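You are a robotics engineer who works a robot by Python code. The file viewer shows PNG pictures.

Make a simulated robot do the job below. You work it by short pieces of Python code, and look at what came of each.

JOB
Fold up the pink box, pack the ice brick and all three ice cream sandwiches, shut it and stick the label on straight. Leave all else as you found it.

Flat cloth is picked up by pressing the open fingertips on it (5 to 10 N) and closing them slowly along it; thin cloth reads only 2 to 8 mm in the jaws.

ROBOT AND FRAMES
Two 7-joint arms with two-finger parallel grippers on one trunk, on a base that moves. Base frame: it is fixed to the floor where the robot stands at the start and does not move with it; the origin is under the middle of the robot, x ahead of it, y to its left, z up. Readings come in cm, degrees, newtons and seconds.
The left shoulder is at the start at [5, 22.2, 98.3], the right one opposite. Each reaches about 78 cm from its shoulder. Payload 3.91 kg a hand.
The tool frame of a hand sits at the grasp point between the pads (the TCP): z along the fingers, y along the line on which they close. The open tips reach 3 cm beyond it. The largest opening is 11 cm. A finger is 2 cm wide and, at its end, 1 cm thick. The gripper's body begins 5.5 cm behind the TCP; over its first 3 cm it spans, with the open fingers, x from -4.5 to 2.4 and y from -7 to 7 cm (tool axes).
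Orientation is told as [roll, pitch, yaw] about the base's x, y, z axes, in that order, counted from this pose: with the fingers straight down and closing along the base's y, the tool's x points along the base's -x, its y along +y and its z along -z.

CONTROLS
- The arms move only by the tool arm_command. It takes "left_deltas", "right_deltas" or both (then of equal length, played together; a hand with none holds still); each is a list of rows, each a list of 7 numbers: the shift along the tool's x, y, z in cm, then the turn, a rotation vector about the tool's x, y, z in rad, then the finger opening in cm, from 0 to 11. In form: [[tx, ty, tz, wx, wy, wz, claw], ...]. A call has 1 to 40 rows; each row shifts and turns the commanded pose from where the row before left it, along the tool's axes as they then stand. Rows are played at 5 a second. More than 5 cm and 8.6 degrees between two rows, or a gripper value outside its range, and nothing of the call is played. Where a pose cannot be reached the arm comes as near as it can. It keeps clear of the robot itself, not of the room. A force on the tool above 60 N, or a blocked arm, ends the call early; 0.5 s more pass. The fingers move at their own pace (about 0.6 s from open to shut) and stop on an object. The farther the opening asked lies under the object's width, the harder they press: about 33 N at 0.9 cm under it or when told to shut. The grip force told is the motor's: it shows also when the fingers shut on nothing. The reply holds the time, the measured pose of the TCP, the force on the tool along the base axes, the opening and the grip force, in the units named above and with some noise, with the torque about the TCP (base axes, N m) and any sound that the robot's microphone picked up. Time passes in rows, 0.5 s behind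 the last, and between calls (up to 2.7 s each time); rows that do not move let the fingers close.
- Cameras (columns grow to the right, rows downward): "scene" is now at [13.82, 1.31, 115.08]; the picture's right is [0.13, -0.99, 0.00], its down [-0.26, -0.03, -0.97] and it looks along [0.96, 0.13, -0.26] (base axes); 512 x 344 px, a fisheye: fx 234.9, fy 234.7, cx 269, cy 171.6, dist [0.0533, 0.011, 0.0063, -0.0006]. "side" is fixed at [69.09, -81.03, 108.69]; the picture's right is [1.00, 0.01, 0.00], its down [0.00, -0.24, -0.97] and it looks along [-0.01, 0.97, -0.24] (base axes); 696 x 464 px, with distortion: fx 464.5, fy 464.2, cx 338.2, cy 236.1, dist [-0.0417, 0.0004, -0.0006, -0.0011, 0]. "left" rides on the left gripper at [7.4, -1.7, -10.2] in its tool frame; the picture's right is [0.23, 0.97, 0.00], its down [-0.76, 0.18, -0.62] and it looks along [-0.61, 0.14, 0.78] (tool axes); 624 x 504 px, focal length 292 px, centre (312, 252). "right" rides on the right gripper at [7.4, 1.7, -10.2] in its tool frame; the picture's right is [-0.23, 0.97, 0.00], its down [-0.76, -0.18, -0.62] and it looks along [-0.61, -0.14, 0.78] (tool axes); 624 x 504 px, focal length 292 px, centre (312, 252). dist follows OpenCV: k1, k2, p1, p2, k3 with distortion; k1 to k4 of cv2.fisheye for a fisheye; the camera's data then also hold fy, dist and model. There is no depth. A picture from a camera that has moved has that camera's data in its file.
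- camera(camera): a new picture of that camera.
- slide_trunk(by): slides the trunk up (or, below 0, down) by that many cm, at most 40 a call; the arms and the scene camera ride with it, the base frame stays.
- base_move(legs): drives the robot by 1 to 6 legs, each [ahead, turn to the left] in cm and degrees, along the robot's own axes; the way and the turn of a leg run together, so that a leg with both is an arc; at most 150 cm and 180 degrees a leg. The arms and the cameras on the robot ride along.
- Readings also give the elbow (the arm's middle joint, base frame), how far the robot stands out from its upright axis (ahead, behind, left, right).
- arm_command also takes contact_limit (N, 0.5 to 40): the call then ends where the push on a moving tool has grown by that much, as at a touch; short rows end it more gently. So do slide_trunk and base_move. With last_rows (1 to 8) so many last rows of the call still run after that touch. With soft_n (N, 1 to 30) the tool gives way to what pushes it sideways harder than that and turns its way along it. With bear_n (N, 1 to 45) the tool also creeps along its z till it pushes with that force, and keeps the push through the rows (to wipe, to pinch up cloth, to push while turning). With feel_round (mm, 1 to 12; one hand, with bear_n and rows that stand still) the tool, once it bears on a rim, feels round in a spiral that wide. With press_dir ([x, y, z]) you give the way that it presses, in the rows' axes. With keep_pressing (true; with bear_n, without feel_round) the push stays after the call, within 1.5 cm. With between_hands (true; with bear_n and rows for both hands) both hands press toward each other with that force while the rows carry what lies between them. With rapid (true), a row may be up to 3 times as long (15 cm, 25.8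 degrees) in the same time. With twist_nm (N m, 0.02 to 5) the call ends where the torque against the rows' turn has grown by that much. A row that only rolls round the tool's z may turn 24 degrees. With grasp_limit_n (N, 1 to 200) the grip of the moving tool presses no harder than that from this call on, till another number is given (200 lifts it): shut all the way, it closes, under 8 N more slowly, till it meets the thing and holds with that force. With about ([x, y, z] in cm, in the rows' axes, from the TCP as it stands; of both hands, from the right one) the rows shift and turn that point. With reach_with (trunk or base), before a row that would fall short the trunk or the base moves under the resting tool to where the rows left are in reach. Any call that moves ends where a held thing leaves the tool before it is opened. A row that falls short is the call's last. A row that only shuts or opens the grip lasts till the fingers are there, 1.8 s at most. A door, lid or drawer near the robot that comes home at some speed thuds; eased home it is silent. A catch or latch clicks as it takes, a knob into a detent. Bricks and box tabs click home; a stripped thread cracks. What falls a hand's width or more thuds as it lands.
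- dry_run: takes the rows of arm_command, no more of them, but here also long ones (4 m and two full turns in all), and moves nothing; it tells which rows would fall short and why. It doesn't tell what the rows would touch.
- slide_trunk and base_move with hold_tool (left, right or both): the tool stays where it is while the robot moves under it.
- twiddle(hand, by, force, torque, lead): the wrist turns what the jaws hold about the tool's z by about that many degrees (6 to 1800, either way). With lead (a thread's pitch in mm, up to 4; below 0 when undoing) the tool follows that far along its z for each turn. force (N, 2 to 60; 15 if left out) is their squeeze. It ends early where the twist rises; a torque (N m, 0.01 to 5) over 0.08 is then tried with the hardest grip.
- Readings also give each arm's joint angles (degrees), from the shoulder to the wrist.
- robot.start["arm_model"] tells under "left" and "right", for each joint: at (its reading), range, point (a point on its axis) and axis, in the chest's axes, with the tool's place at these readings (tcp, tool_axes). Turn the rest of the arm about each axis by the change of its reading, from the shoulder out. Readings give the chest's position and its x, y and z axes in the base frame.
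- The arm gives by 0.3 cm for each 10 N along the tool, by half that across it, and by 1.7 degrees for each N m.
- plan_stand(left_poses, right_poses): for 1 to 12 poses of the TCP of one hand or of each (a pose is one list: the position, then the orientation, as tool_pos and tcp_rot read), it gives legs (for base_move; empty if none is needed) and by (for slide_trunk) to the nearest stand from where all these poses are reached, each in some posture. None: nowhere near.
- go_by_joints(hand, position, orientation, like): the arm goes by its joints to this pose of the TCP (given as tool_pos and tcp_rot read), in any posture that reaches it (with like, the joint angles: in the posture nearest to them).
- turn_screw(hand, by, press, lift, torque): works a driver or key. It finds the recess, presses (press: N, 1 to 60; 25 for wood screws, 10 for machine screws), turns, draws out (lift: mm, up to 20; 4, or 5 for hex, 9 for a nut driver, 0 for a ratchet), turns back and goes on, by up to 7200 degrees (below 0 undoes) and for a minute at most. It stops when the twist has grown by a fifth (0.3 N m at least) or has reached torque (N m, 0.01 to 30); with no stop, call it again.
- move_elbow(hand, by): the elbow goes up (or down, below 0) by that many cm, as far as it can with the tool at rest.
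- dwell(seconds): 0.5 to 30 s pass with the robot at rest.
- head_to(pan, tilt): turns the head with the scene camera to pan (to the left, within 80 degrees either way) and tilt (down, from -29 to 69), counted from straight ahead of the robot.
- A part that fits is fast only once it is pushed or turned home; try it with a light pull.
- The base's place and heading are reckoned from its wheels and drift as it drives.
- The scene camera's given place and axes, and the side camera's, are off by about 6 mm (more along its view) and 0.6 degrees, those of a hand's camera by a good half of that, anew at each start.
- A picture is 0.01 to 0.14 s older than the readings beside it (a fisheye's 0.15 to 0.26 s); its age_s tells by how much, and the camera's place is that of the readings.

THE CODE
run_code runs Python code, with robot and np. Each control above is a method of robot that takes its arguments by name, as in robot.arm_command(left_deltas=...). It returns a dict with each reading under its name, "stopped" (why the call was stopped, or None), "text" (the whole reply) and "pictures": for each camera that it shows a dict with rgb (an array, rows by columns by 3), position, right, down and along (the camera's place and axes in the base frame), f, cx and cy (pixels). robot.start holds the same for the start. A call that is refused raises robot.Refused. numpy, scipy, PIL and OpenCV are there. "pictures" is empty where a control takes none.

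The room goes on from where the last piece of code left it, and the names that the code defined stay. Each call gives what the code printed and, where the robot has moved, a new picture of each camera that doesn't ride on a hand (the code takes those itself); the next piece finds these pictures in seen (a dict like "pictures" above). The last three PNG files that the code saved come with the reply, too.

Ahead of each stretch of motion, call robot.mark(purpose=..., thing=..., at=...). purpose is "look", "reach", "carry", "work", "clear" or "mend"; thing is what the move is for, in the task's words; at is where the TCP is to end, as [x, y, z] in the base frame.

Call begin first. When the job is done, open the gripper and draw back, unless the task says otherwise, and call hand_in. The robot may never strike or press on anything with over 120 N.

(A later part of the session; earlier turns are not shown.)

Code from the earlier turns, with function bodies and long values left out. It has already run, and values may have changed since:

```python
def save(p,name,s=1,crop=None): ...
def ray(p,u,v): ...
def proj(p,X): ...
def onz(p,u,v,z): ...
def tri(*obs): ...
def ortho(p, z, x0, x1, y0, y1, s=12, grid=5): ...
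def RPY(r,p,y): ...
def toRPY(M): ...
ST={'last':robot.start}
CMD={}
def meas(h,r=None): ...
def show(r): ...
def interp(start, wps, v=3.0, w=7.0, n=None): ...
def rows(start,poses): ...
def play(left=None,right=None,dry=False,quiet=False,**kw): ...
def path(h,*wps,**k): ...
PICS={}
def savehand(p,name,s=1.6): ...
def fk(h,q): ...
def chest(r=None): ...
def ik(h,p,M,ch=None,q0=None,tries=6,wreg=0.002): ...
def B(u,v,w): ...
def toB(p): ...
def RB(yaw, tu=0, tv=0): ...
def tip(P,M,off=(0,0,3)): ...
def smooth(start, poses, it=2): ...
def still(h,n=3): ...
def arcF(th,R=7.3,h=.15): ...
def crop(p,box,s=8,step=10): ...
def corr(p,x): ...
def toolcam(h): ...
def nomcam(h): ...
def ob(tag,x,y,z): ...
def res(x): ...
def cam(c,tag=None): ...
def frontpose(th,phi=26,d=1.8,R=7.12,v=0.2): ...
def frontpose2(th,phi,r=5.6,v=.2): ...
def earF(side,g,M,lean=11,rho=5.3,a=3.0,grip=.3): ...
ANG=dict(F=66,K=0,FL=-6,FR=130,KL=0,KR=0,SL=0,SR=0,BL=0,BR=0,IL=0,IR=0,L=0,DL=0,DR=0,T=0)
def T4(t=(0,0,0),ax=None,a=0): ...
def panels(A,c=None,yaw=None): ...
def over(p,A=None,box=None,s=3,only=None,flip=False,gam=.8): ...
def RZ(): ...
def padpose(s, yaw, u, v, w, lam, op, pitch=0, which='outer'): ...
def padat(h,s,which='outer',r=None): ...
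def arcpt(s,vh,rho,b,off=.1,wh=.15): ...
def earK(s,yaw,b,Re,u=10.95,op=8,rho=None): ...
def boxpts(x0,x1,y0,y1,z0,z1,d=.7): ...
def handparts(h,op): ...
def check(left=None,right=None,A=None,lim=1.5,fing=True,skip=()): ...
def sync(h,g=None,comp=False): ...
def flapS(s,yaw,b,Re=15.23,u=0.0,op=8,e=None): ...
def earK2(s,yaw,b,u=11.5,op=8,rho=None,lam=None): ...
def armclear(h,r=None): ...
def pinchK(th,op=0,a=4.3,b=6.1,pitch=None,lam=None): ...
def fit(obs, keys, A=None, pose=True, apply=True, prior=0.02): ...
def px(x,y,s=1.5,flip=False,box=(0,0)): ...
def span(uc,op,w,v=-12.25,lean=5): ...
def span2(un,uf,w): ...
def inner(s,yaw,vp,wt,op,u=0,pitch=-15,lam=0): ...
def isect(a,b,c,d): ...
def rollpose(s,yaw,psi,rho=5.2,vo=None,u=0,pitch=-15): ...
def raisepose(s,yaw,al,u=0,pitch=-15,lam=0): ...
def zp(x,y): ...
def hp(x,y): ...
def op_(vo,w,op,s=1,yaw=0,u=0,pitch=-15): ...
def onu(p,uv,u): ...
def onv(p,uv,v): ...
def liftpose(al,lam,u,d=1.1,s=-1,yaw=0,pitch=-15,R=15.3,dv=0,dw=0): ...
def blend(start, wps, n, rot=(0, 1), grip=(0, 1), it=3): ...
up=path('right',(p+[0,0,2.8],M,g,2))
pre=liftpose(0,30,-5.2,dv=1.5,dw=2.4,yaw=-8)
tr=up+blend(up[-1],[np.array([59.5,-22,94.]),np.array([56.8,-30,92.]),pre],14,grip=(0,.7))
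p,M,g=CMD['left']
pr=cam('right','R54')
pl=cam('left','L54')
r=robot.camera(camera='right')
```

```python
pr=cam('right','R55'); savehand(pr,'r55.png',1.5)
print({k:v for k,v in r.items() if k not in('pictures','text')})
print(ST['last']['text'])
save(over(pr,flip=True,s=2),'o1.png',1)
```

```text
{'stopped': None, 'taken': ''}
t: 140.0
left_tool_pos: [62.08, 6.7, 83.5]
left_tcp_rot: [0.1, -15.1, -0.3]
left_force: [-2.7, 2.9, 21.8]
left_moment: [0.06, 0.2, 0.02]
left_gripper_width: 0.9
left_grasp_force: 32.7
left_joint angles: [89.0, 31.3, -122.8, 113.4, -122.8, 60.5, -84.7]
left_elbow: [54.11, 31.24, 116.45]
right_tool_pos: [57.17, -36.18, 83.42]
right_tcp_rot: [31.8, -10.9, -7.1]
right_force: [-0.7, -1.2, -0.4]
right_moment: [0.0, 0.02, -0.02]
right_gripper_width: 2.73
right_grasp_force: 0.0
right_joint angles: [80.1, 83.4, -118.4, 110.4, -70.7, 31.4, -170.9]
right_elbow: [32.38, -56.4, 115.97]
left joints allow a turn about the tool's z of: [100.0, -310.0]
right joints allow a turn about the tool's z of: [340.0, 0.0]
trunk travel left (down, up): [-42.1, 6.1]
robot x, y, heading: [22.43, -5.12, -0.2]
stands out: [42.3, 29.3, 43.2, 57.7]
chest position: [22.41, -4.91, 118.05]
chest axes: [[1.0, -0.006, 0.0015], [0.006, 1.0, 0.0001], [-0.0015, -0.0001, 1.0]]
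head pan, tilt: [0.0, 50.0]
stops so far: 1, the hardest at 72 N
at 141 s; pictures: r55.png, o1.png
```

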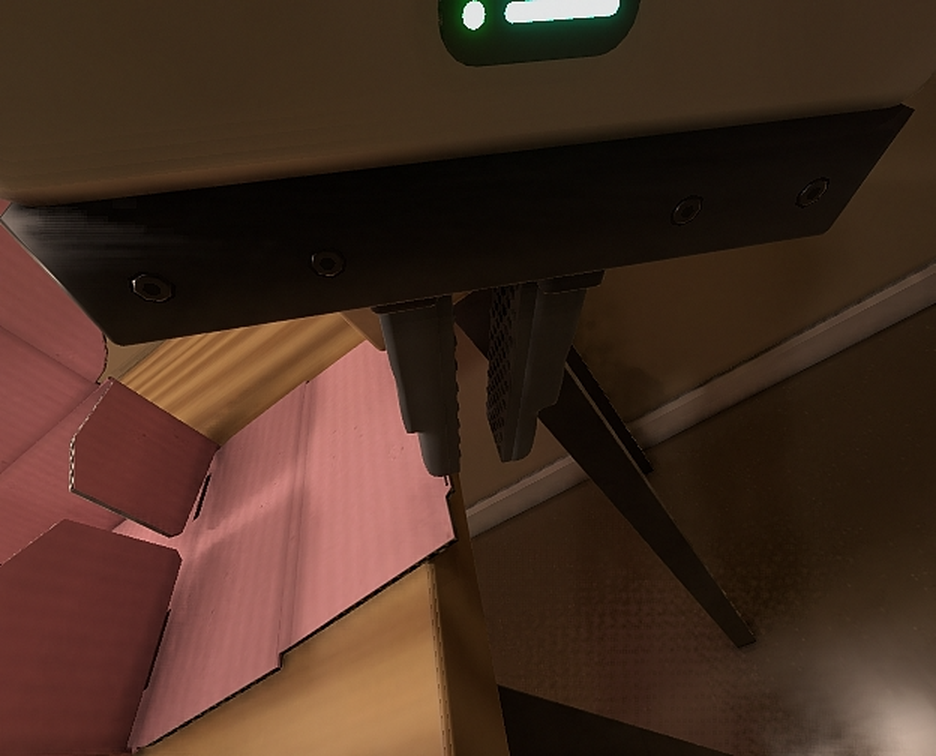

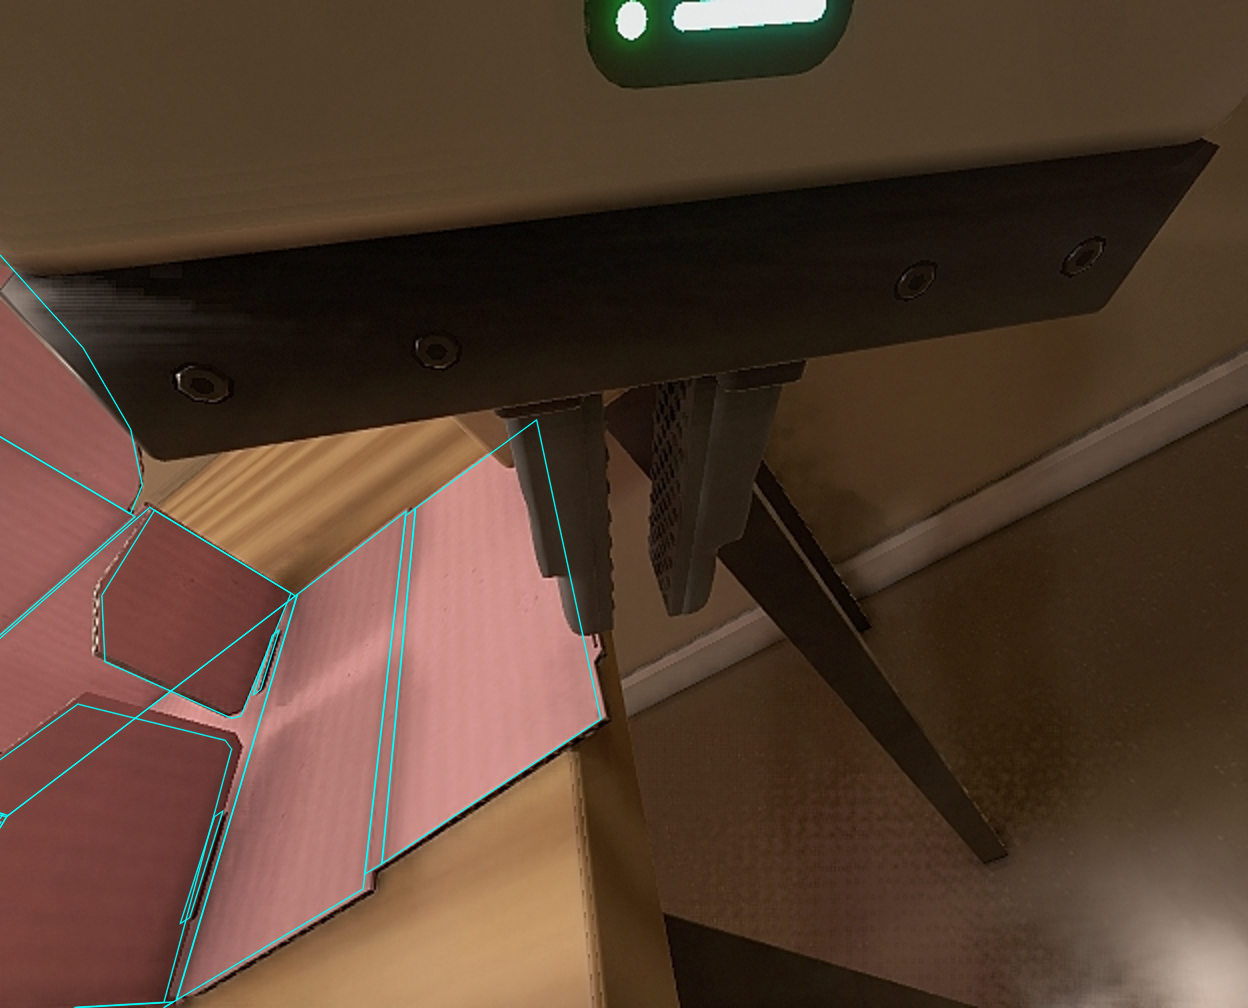

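```python
sync('right',.5)
def lp(al,**k):
    return liftpose(al,np.interp(al,[0,10,50],[30,28,0]),np.interp(al,[30,85],[-5.2,0]),d=np.interp(al,[0,40,90],[1.2,1.6,1.9]),yaw=np.interp(al,[0,50],[-8,0]),R=15.4,**k)
tr=path('right',lp(0,dv=.9,dw=.6)+(2,),lp(0,dv=.35,dw=-.5)+(2,))+[lp(a) for a in(0,2,5,9,14,19,24,29,34,39,44,48)]
check(right=tr,fing=False)
d=play(right=tr,dry=True)
if 'every row' in d['text']:
    r=play(right=tr[:4],grasp_limit_n=200,quiet=True)
    print(r['right_force'],r['right_gripper_width'],r['stopped'])
    if np.linalg.norm(r['right_force'])<4 and not r['stopped']:
        robot.mark(purpose='work',thing='pink box: fold the right side wall up',at=lp(88)[0].round(1).tolist())
        r=play(right=tr[4:])
    pr=cam('right','R56'); savehand(pr,'r56.png',1.5)
```

```text
near: {'left body-FL': (0.3, 15), 'left body-SL': (0.4, 15), 'left body-BL': (0.2, 15), 'left body-IL': (0.3, 15), 'right body-table': (1.0, 3)}
every row is in reach
[-0.5, 0.1, 0.7] 0.58 None
t=145.9 stop=None
 L pos [62.12, 6.72, 83.49] rot [0.2, -15.2, 0.2] F [-2.6, 3.8, 20.3] w 0.90 gf 32.9
 R pos [58.41, -29.14, 92.79] rot [1.3, -15.0, -0.4] F [-1.8, -1.9, 1.1] w 0.55 gf 0.0
  >right joints allow a turn about the tool's z of: [280.0, -60.0]
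  >stops so far: 1, the hardest at 72 N
at 146 s; pictures: scene, side, r56.png
```

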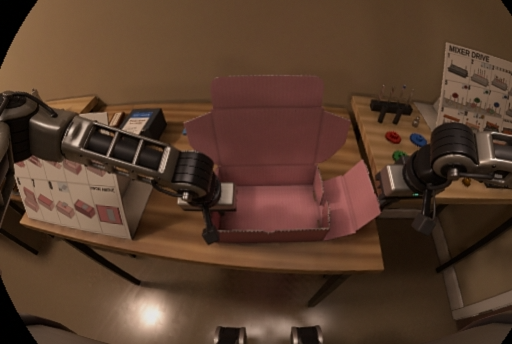

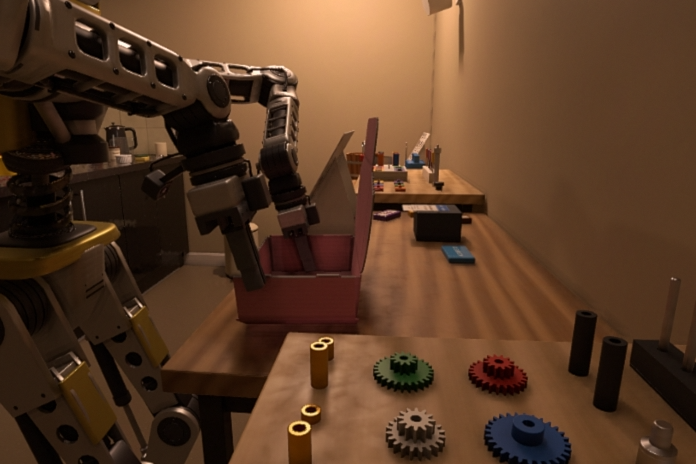

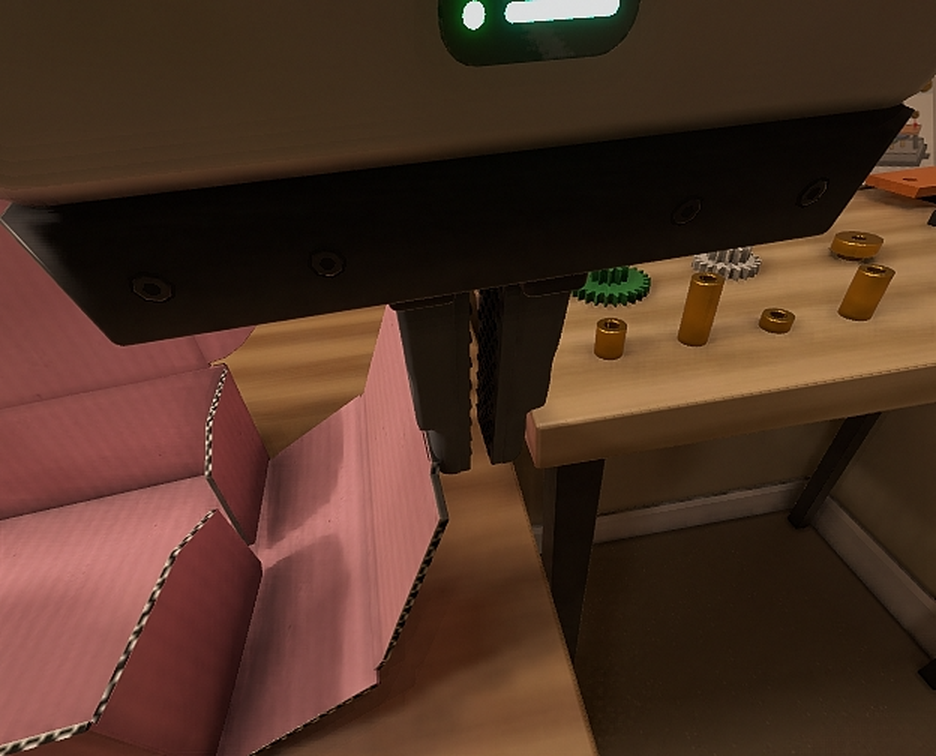

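```python
def hq(x,y): return px(x,y,1.5,True)
print([toB(q).round(2) for q in panels(dict(ANG,SR=0))['SR']],[toB(q).round(2) for q in panels(dict(ANG,SR=0))['IR']])
for n,q,u in[('tip corner',(445,520),-7.35),('bridge in',(381,668),-7.65),('outer top',(377,683),-8),('back outer top',(362,396),8),('back hinge',(269,461),8),('front edge',(255,753),-8)]:
    print(n,onu(pr,hq(*q),u).round(2))
print(padat('right',-1,'inner'))
A=dict(ANG,SR=30,BR=15,IR=15)
fit([(pr,hq(445,520),'IR',2),(pr,hq(381,668),'IR',3),(pr,hq(377,683),'SR',2),(pr,hq(362,396),'SR',1),(pr,hq(255,753),'SR',2,3)],['SR','BR','IR'],A=A,pose=False,apply=False)
fit([(pr,hq(445,520),'IR',1),(pr,hq(381,668),'IR',0),(pr,hq(377,683),'SR',1),(pr,hq(362,396),'SR',2),(pr,hq(255,753),'SR',0,1)],['SR','BR','IR'],A=A,pose=False,apply=False)
savehand(pr,'r56.png',2.5)
```

```text
[array([ -8.  , -12.22,   0.15]), array([ -8.  , -19.62,   0.15]), array([  8.  , -19.62,   0.15]), array([  8.  , -12.22,   0.15])] [array([ -7.65, -20.24,   0.15]), array([ -7.35, -27.44,   0.15]), array([  7.35, -27.44,   0.15]), array([  7.65, -20.24,   0.15])]
tip corner [ -7.35 -22.31  11.48]
bridge in [ -7.65 -19.39   5.19]
outer top [ -8.   -19.23   5.09]
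back outer top [  8.   -18.83   4.19]
back hinge [  8.   -11.97   0.55]
front edge [ -8.   -14.48   2.28]
[ -3.61 -23.62   9.9 ]
fit [ 62.9   -5.2   -0.24 -58.58 -12.57  50.22] res [  -6.4   -0.4   12.3  100.1   12.7  115.4    0.3 -265.5 -116.3]
fit [62.9  -5.2  -0.24 29.18 12.33 23.32] res [  0.  -13.1   0.6  -9.5   5.2 -13.3   0.5  -3.9  -4.4]
at 146 s; pictures: r56.png
```

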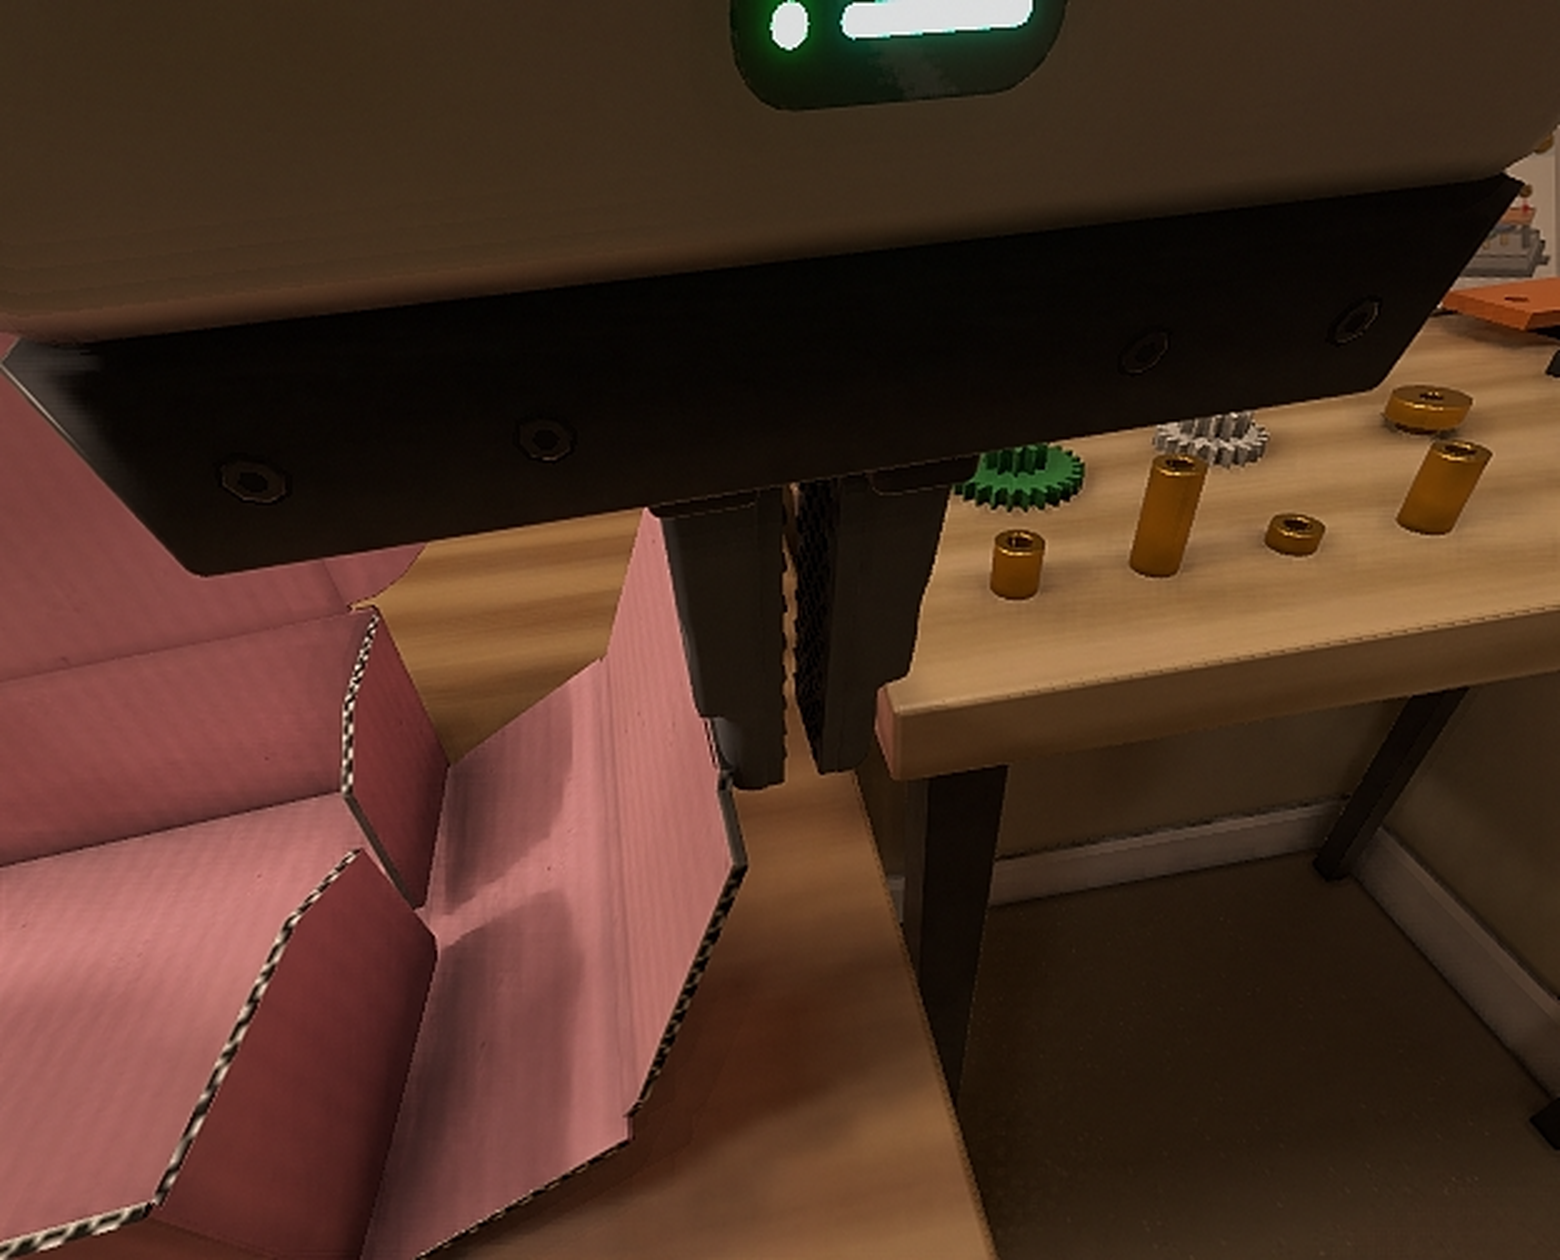

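```python
def polar(ang,r,u):
    t=np.radians(ang);return inner(-1,0,12.22+r*np.cos(t)+1,.15+r*np.sin(t),.5,u,-15)
tr=[polar(a,np.interp(a,[43,62,100],[14.25,12.7,12.4]),np.interp(a,[43,95],[-3.6,0])) for a in np.linspace(47,99,9)]
ps_=[38,48,58,68,78,88,98,108,118,128]
tr+=[rollpose(-1,0,q,rho=np.interp(q,[38,80],[4.7,5.2])) for q in ps_]
tr=smooth(CMD['right'],tr,1)
for t in tr[7:]: print(toB(t[0]+t[1]@[0,t[2]/2,3]).round(1),round(t[2],1),end=' | ')
check(right=tr,fing=False,skip=('SL','BL','IL','FL'))
d=play(right=tr,dry=True)
if 'every row' in d['text']:
    robot.mark(purpose='work',thing='pink box: fold the right side wall up and roll it over the ears',at=tr[-1][0].round(1).tolist())
    r=play(right=tr[:10])
    pr=cam('right','R57'); savehand(pr,'r57.png',1.5)
```

```text
[ -0.2 -12.7  12.6] 0.5 | [ -0.  -11.8  12.4] 0.5 | [  0.  -10.   12.1] 3.7 | [-0.  -9.5 11.7] 4.6 | [-0.  -8.8 11.1] 5.4 | [-0.  -8.3 10.3] 6.0 | [ 0.  -7.8  9.5] 6.6 | [-0.  -7.6  8.6] 6.7 | [ 0.  -7.5  7.8] 6.6 | [-0.  -7.5  7. ] 6.1 | [-0.  -7.7  6.1] 5.4 | [-0.  -7.9  5.4] 4.7 | near: {}
every row is in reach
t=148.3 stop=None
 L pos [62.12, 6.72, 83.49] rot [0.1, -15.2, 0.1] F [-0.9, 4.3, 21.2] w 0.90 gf 33.1
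 R pos [62.03, -17.12, 95.16] rot [-0.2, -15.1, -0.5] F [0.1, -0.2, 2.0] w 3.77 gf 0.0
  >right joints allow a turn about the tool's z of: [290.0, -80.0]
  >stops so far: 1, the hardest at 72 N
at 148 s; pictures: scene, side, r57.png
```

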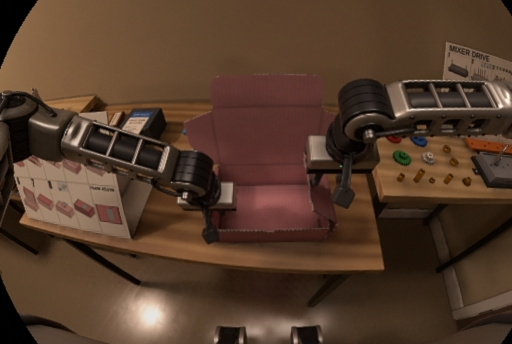

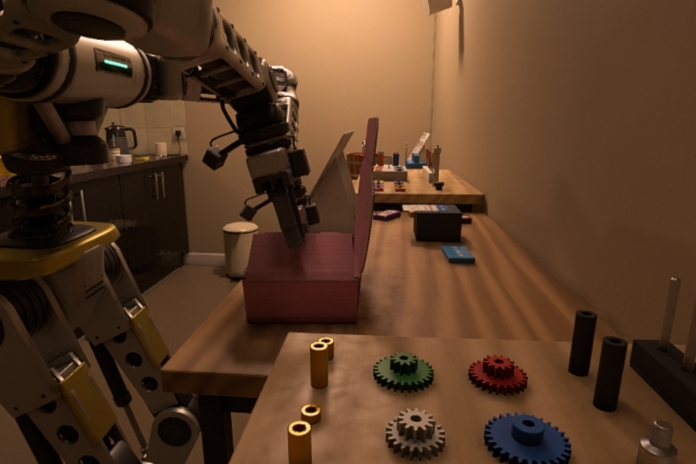

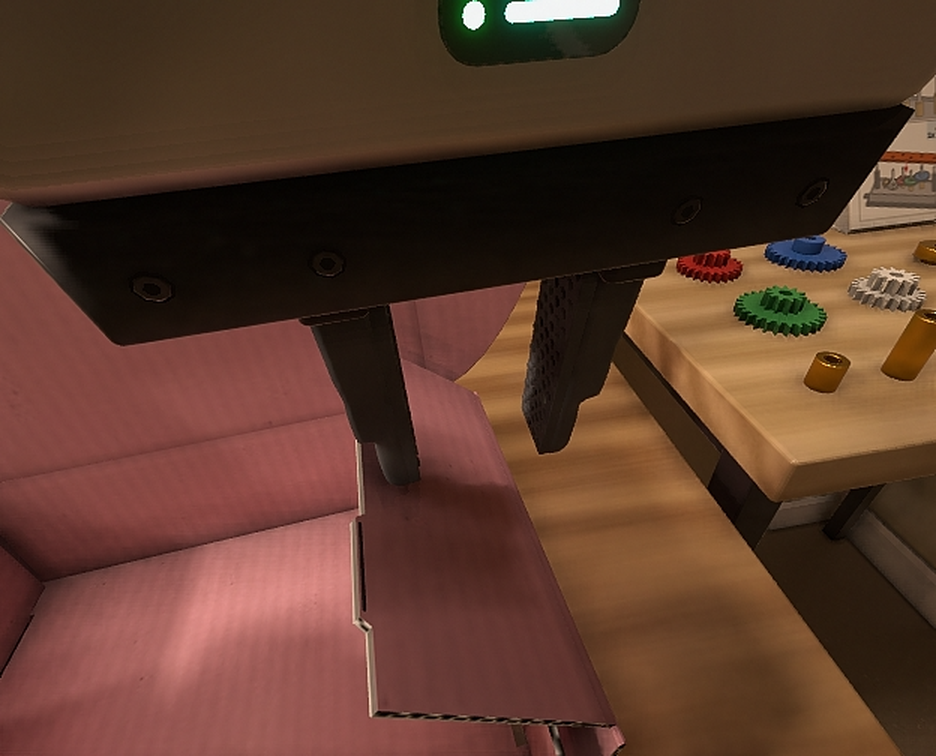

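```python
for n,q,u in[('tip corner',(375,715),-7.35),('bridge in',(612,726),-7.65),('outer top',(622,745),-8),('back outer top',(476,392),8)]:
    print(n,onu(pr,hq(*q),u).round(2))
print(padat('right',-1,'inner'))
save(over(pr,dict(ANG,SR=89,BR=22,IR=23),flip=True,s=2),'o1.png',1)
```

```text
tip corner [-7.35 -8.43 13.03]
bridge in [ -7.65 -13.55   8.92]
outer top [ -8.   -13.67   8.64]
back outer top [  8.   -13.73   7.61]
[ -0.03 -10.05  12.26]
at 148 s; pictures: o1.png
```

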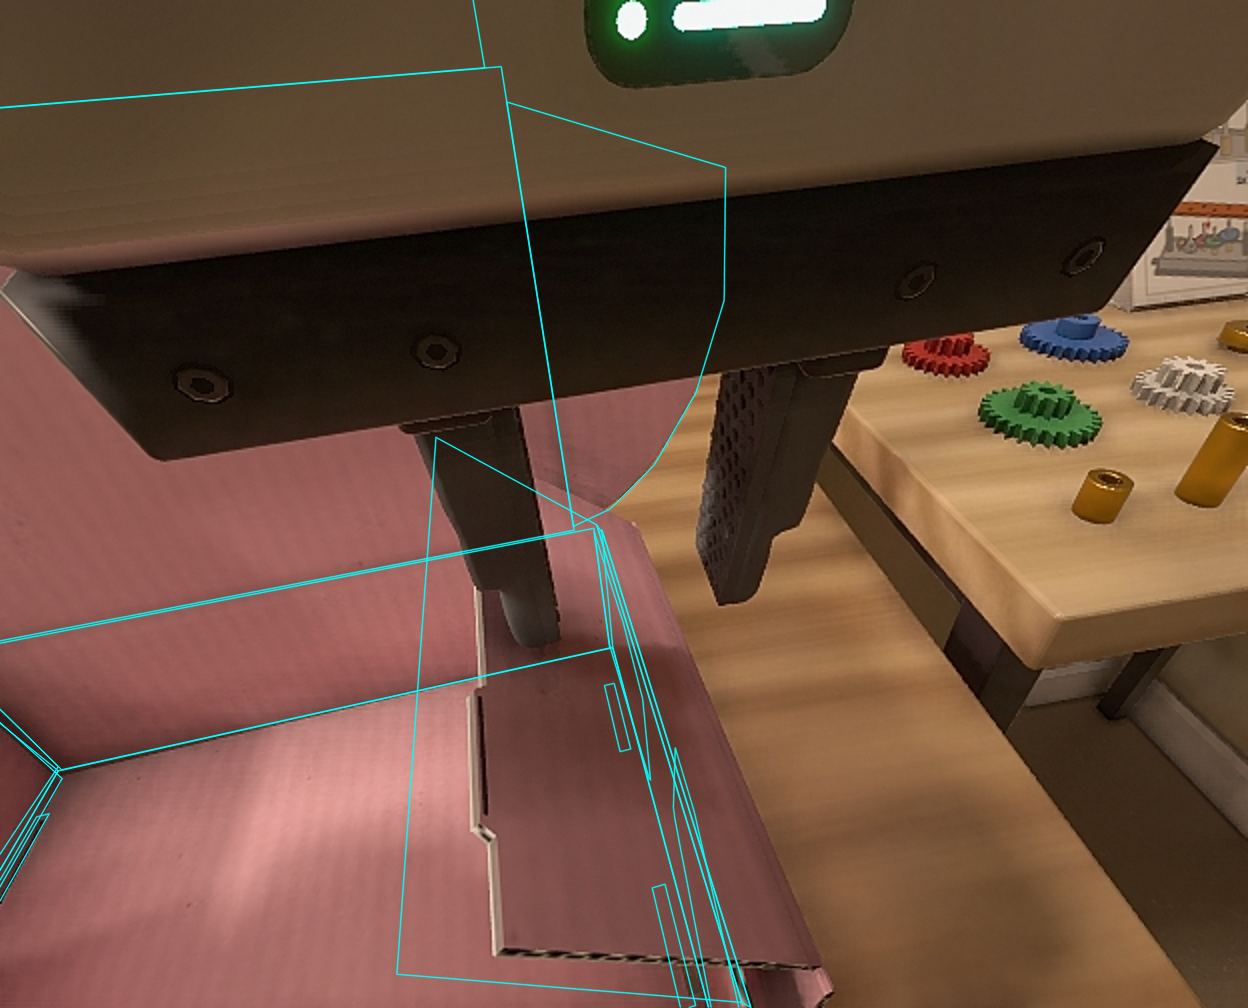

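```python
tr=[rollpose(-1,0,q,rho=np.interp(q,[38,80,100],[4.7,5.1,5.1]),vo=np.interp(q,[38,68,92,108],[13.9,15.4,15.4,14.3])) for q in(50,61,72,83,94,105)]
r=play(right=tr)
pr=cam('right','R58'); savehand(pr,'r58.png',1.5)
print(padat('right',-1,'inner'),padat('right',-1,'outer'))
```

```text
t=149.9 stop=None
 L pos [62.12, 6.72, 83.49] rot [0.1, -15.2, 0.1] F [-1.2, 3.4, 21.1] w 0.90 gf 33.4
 R pos [61.96, -16.24, 90.24] rot [0.2, -15.0, -0.5] F [-0.7, 0.8, 5.4] w 6.97 gf 0.1
  >right joints allow a turn about the tool's z of: [300.0, -90.0]
  >stops so far: 1, the hardest at 72 N
[-0.1  -7.55  7.35] [ -0.13 -14.52   7.33]
at 150 s; pictures: scene, side, r58.png
```

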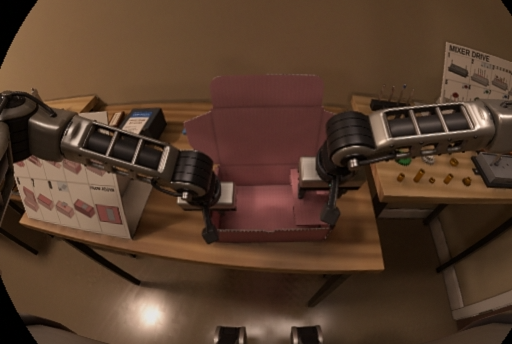

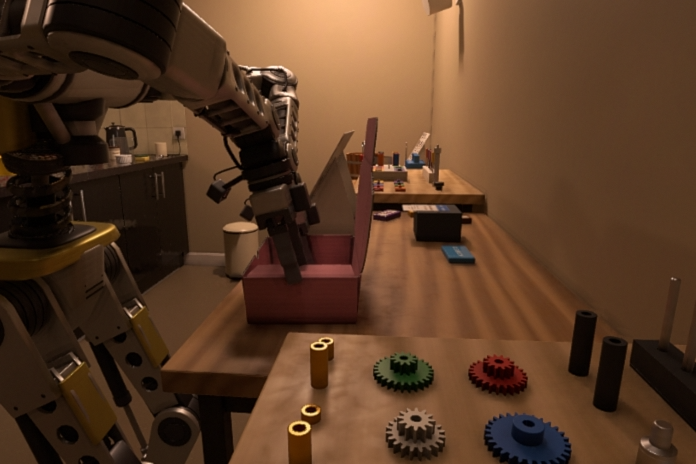

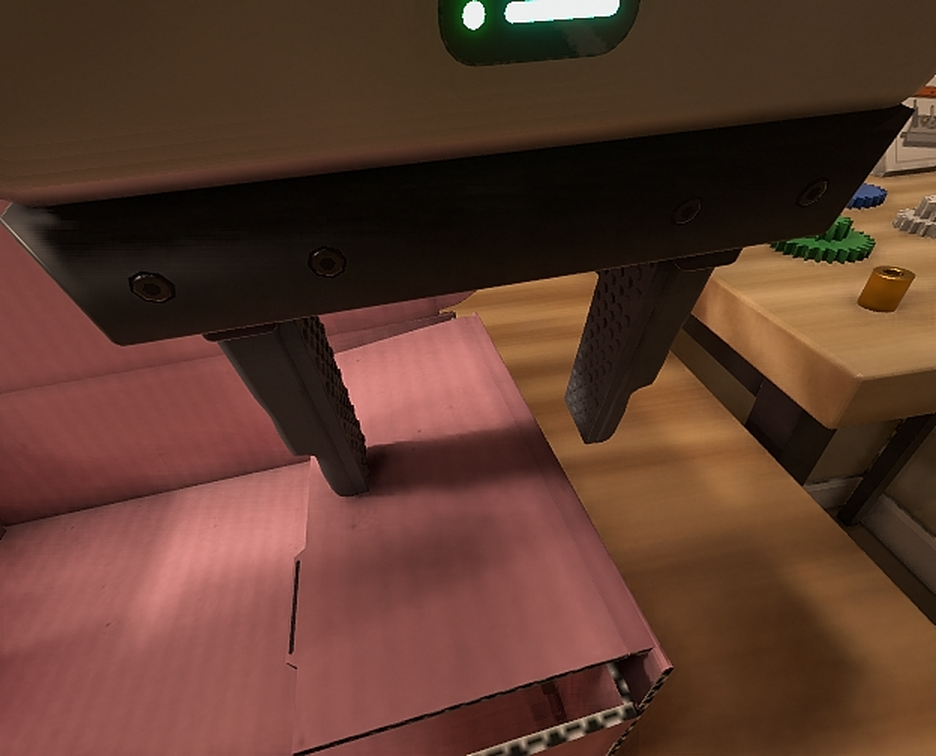

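```python
print(toB(CMD['right'][0]+CMD['right'][1]@[0,CMD['right'][2]/2,3]))
W=[(7.7,6.2,13.4),(8.0,5.1,12.7),(8.3,3.9,12.55),(8.65,2.7,12.55),(9.0,1.7,12.55),(9.3,1.15,12.55)]
tr=[inner(-1,0,v,w,vo-v,0,-15) for v,w,vo in W]
check(right=tr,fing=False,A=dict(ANG,SR=90,BR=90,IR=76),skip=('SL','BL','IL','FL'))
r=play(right=tr)
pr=cam('right','R59'); savehand(pr,'r59.png',1.5)
print(padat('right',-1,'inner'),padat('right',-1,'outer'))
```

```text
[ 0.   -7.57  7.23]
near: {'right body-SR': (1.2, 5), 'right body-BR': (1.2, 5), 'right body-IR': (1.2, 5)}
t=151.6 stop=None
 L pos [62.12, 6.71, 83.49] rot [0.2, -15.2, 0.1] F [-0.4, 4.3, 20.6] w 0.90 gf 33.0
 R pos [62.09, -16.4, 84.08] rot [-0.1, -15.1, -0.6] F [-0.7, -3.1, 3.4] w 3.06 gf 3.6
  >right joints allow a turn about the tool's z of: [310.0, -100.0]
  >stops so far: 1, the hardest at 72 N
[ 0.03 -9.68  1.18] [  0.01 -12.74   1.19]
at 152 s; pictures: scene, side, r59.png
```

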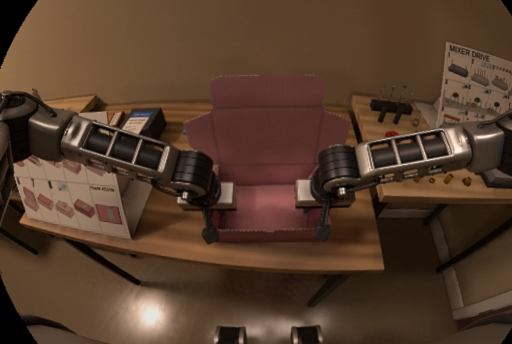

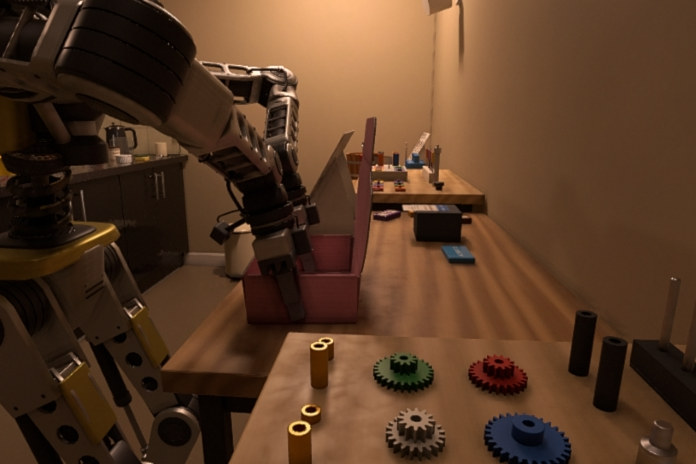

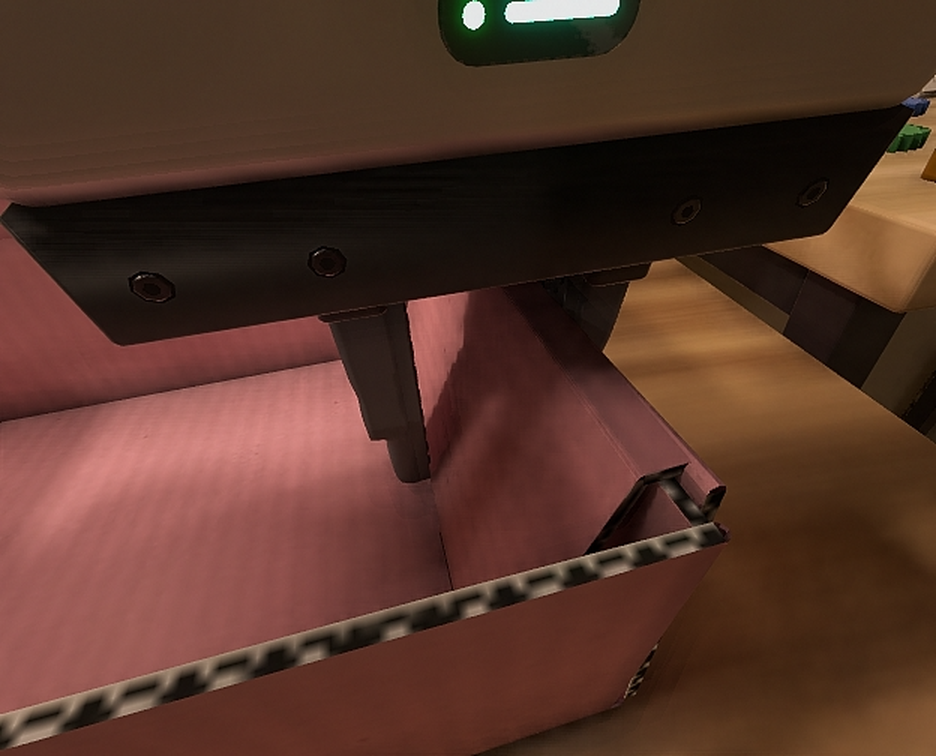

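```python
robot.mark(purpose='work',thing='pink box: press the right inner wall out and down into its slots',at=op_(12.3,.6,.9,s=-1)[0].round(1).tolist())
t1=path('right',op_(12.25,1.15,2.7,s=-1)+(1,),op_(12.22,1.15,0.9,s=-1)+(5,))
t1+=[(t1[-1][0],t1[-1][1],0.35)]*2
r=play(right=t1)
print(padat('right',-1,'inner'),padat('right',-1,'outer'))
pr=cam('right','R60'); savehand(pr,'r60.png',1.5)
if r['right_gripper_width']<1.05:
    p,M,g=CMD['right']
    r=play(right=path('right',(p+[0,0,-.35],M,0.45,1),(p+[0,0,-1.4],M,0.45,4)),contact_limit=32)
    print(padat('right',-1,'inner'),padat('right',-1,'outer'))
    pr=cam('right','R61'); savehand(pr,'r61.png',1.5)
```

```text
t=153.4 stop=None
 L pos [62.13, 6.75, 83.49] rot [0.2, -15.2, 0.1] F [-0.8, 4.3, 20.5] w 0.90 gf 32.5
 R pos [61.94, -17.32, 84.13] rot [-0.4, -15.0, -0.1] F [0.1, -6.4, 7.1] w 0.87 gf 22.0
  >right joints allow a turn about the tool's z of: [310.0, -100.0]
  >stops so far: 1, the hardest at 72 N
[ -0.13 -11.71   1.23] [ -0.13 -12.58   1.24]
t=155.1 stop=None
 L pos [62.13, 6.75, 83.49] rot [0.1, -15.2, 0.1] F [0.9, 4.0, 19.4] w 0.90 gf 32.8
 R pos [62.03, -17.34, 83.44] rot [-0.3, -15.6, 0.0] F [-2.7, -11.1, 22.1] w 0.93 gf 16.7
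  >right joints allow a turn about the tool's z of: [310.0, -100.0]
  >heard: click, click
  >stops so far: 1, the hardest at 72 N
[ -0.01 -11.69   0.55] [ -0.01 -12.62   0.55]
at 155 s; pictures: scene, side, r60.png, r61.png
```

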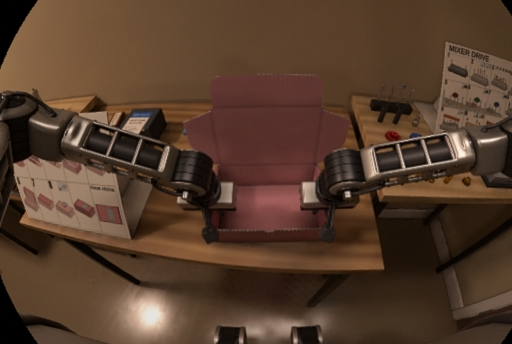

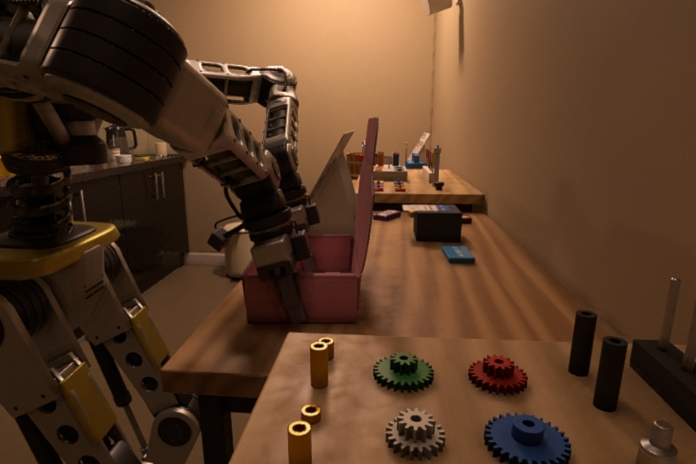

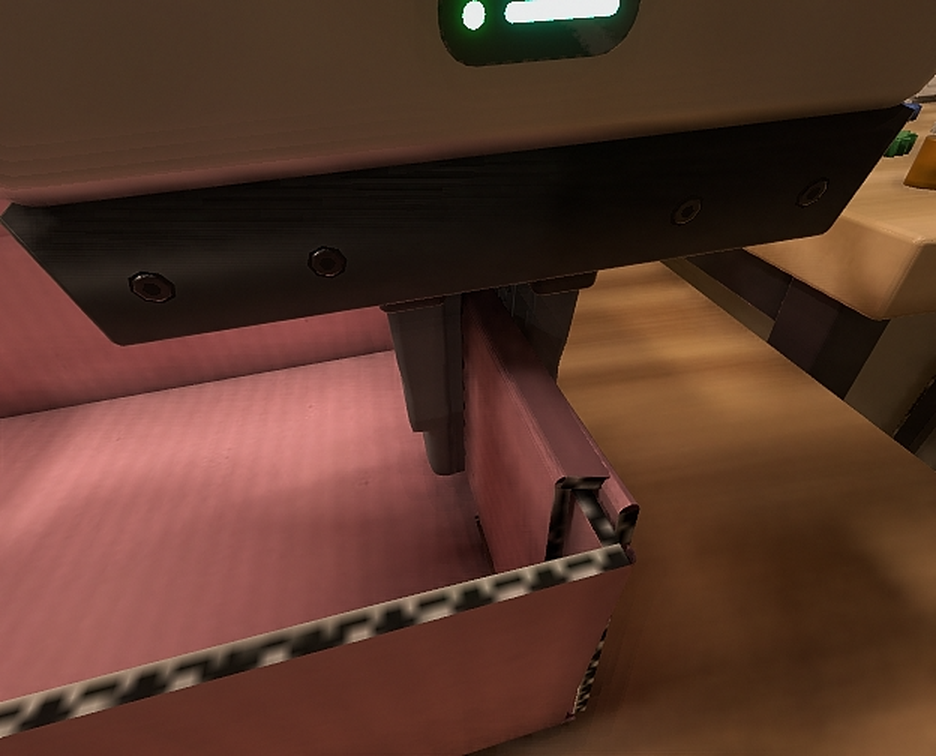

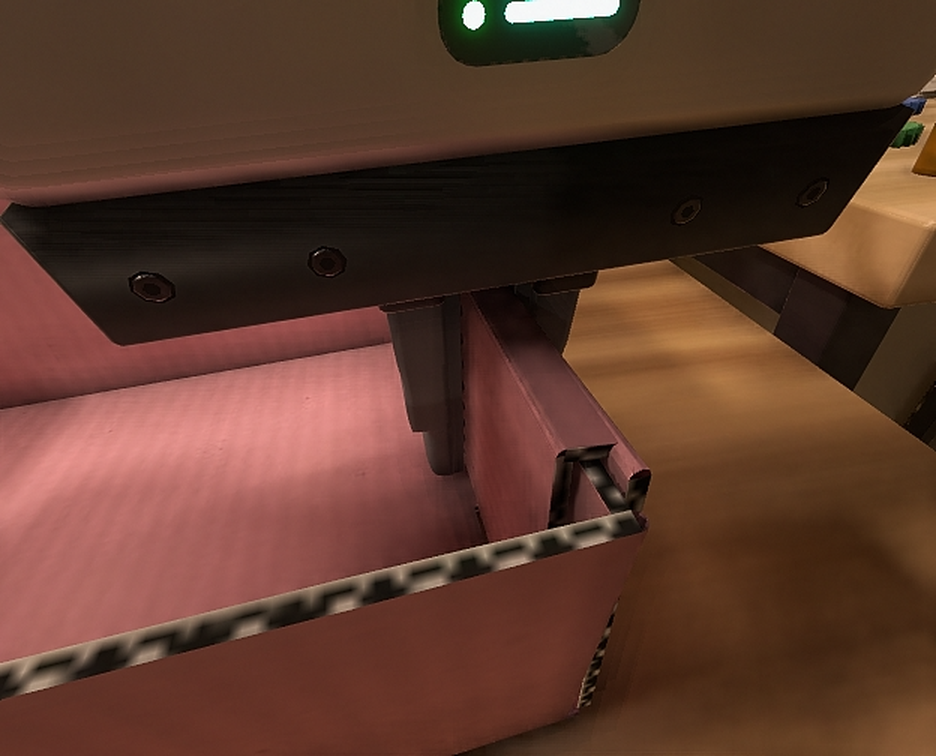

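```python
ANG.update(SR=90,BR=85,IR=95,FR=90,KR=90)
for k,p in PICS.items():
    uv=proj(p,np.array([[84,60,81],[93.5,61.5,81],[104,54.5,81]]))
    h,w=p['rgb'].shape[:2]
    ok=((uv[:,0]>0)&(uv[:,0]<w)&(uv[:,1]>0)&(uv[:,1]<h))
    if ok.any(): print(k,np.round(p['position'],0),uv.round(0).tolist())
print(robot.start['arm_model']['left'])
sd=cam('side','D61'); save(sd,'d1.png',4,(0,150,260,464)); save(sd,'d2.png',8,(350,180,510,280))
```

```text
card [ 30.  44. 110.] [[366.0, 151.0], [358.0, 170.0], [321.0, 179.0]]
sc1 [ 14.   1. 115.] [[143.0, 205.0], [153.0, 196.0], [179.0, 189.0]]
sc2 [ 12.  -0. 109.] [[101.0, 69.0], [111.0, 58.0], [137.0, 45.0]]
sc3 [ 12.  -0. 128.] [[120.0, 111.0], [127.0, 98.0], [149.0, 84.0]]
sc4 [ 41.  -6. 128.] [[66.0, 171.0], [75.0, 151.0], [101.0, 130.0]]
fw120 [ 69. -81. 109.] [[389.0, 214.0], [419.0, 213.0], [458.0, 218.0]]
fw80 [ 69. -81. 109.] [[389.0, 214.0], [419.0, 213.0], [458.0, 218.0]]
fw160 [ 69. -81. 109.] [[389.0, 214.0], [419.0, 213.0], [458.0, 218.0]]
fwrest [ 69. -81. 109.] [[389.0, 214.0], [419.0, 213.0], [458.0, 218.0]]
above [52. 20. 98.] [[548.0, 327.0], [506.0, 348.0], [434.0, 358.0]]
L50 [53.  5. 94.] [[658.0, 390.0], [597.0, 403.0], [510.0, 407.0]]
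S50 [ 35.  -5. 129.] [[84.0, 153.0], [92.0, 135.0], [118.0, 116.0]]
L51 [53.  4. 91.] [[667.0, 402.0], [604.0, 413.0], [515.0, 418.0]]
L52 [53.  5. 91.] [[664.0, 400.0], [601.0, 411.0], [512.0, 415.0]]
L53 [53.  5. 91.] [[666.0, 403.0], [602.0, 414.0], [513.0, 418.0]]
L54 [53.  5. 91.] [[665.0, 402.0], [602.0, 413.0], [512.0, 417.0]]
{'at': [92.89, 25.46, -63.3, 114.13, -75.21, 114.12, -87.52], 'range': [[-66.0, 170.0], [-23.0, 147.0], [-147.0, 147.0], [2.0, 144.0], [-164.0, 164.0], [-115.0, 115.0], [-172.0, 172.0]], 'point': [[5.0, 15.78, 0.0], [5.0, 22.22, 0.0], [13.05, 26.06, 0.41], [32.56, 33.4, 2.29], [34.14, 25.13, 6.52], [33.37, 7.27, 14.53], [33.37, 7.27, 9.03]], 'axis': [[0.0, -1.0, 0.0], [-0.0504, 0.0, 0.9987], [-0.9017, -0.4299, -0.0455], [0.238, -0.4057, -0.8825], [0.0393, 0.9119, -0.4086], [0.9991, -0.0431, 0.0], [0.0, 0.0, 1.0]], 'slides': [False, False, False, False, False, False, False], 'tcp': [33.37, 7.27, -4.47], 'tool_axes': [[-1.0, -0.0002, 0.0], [-0.0002, 1.0, 0.0], [0.0, 0.0, -1.0]]}
at 155 s; pictures: d1.png, d2.png
```

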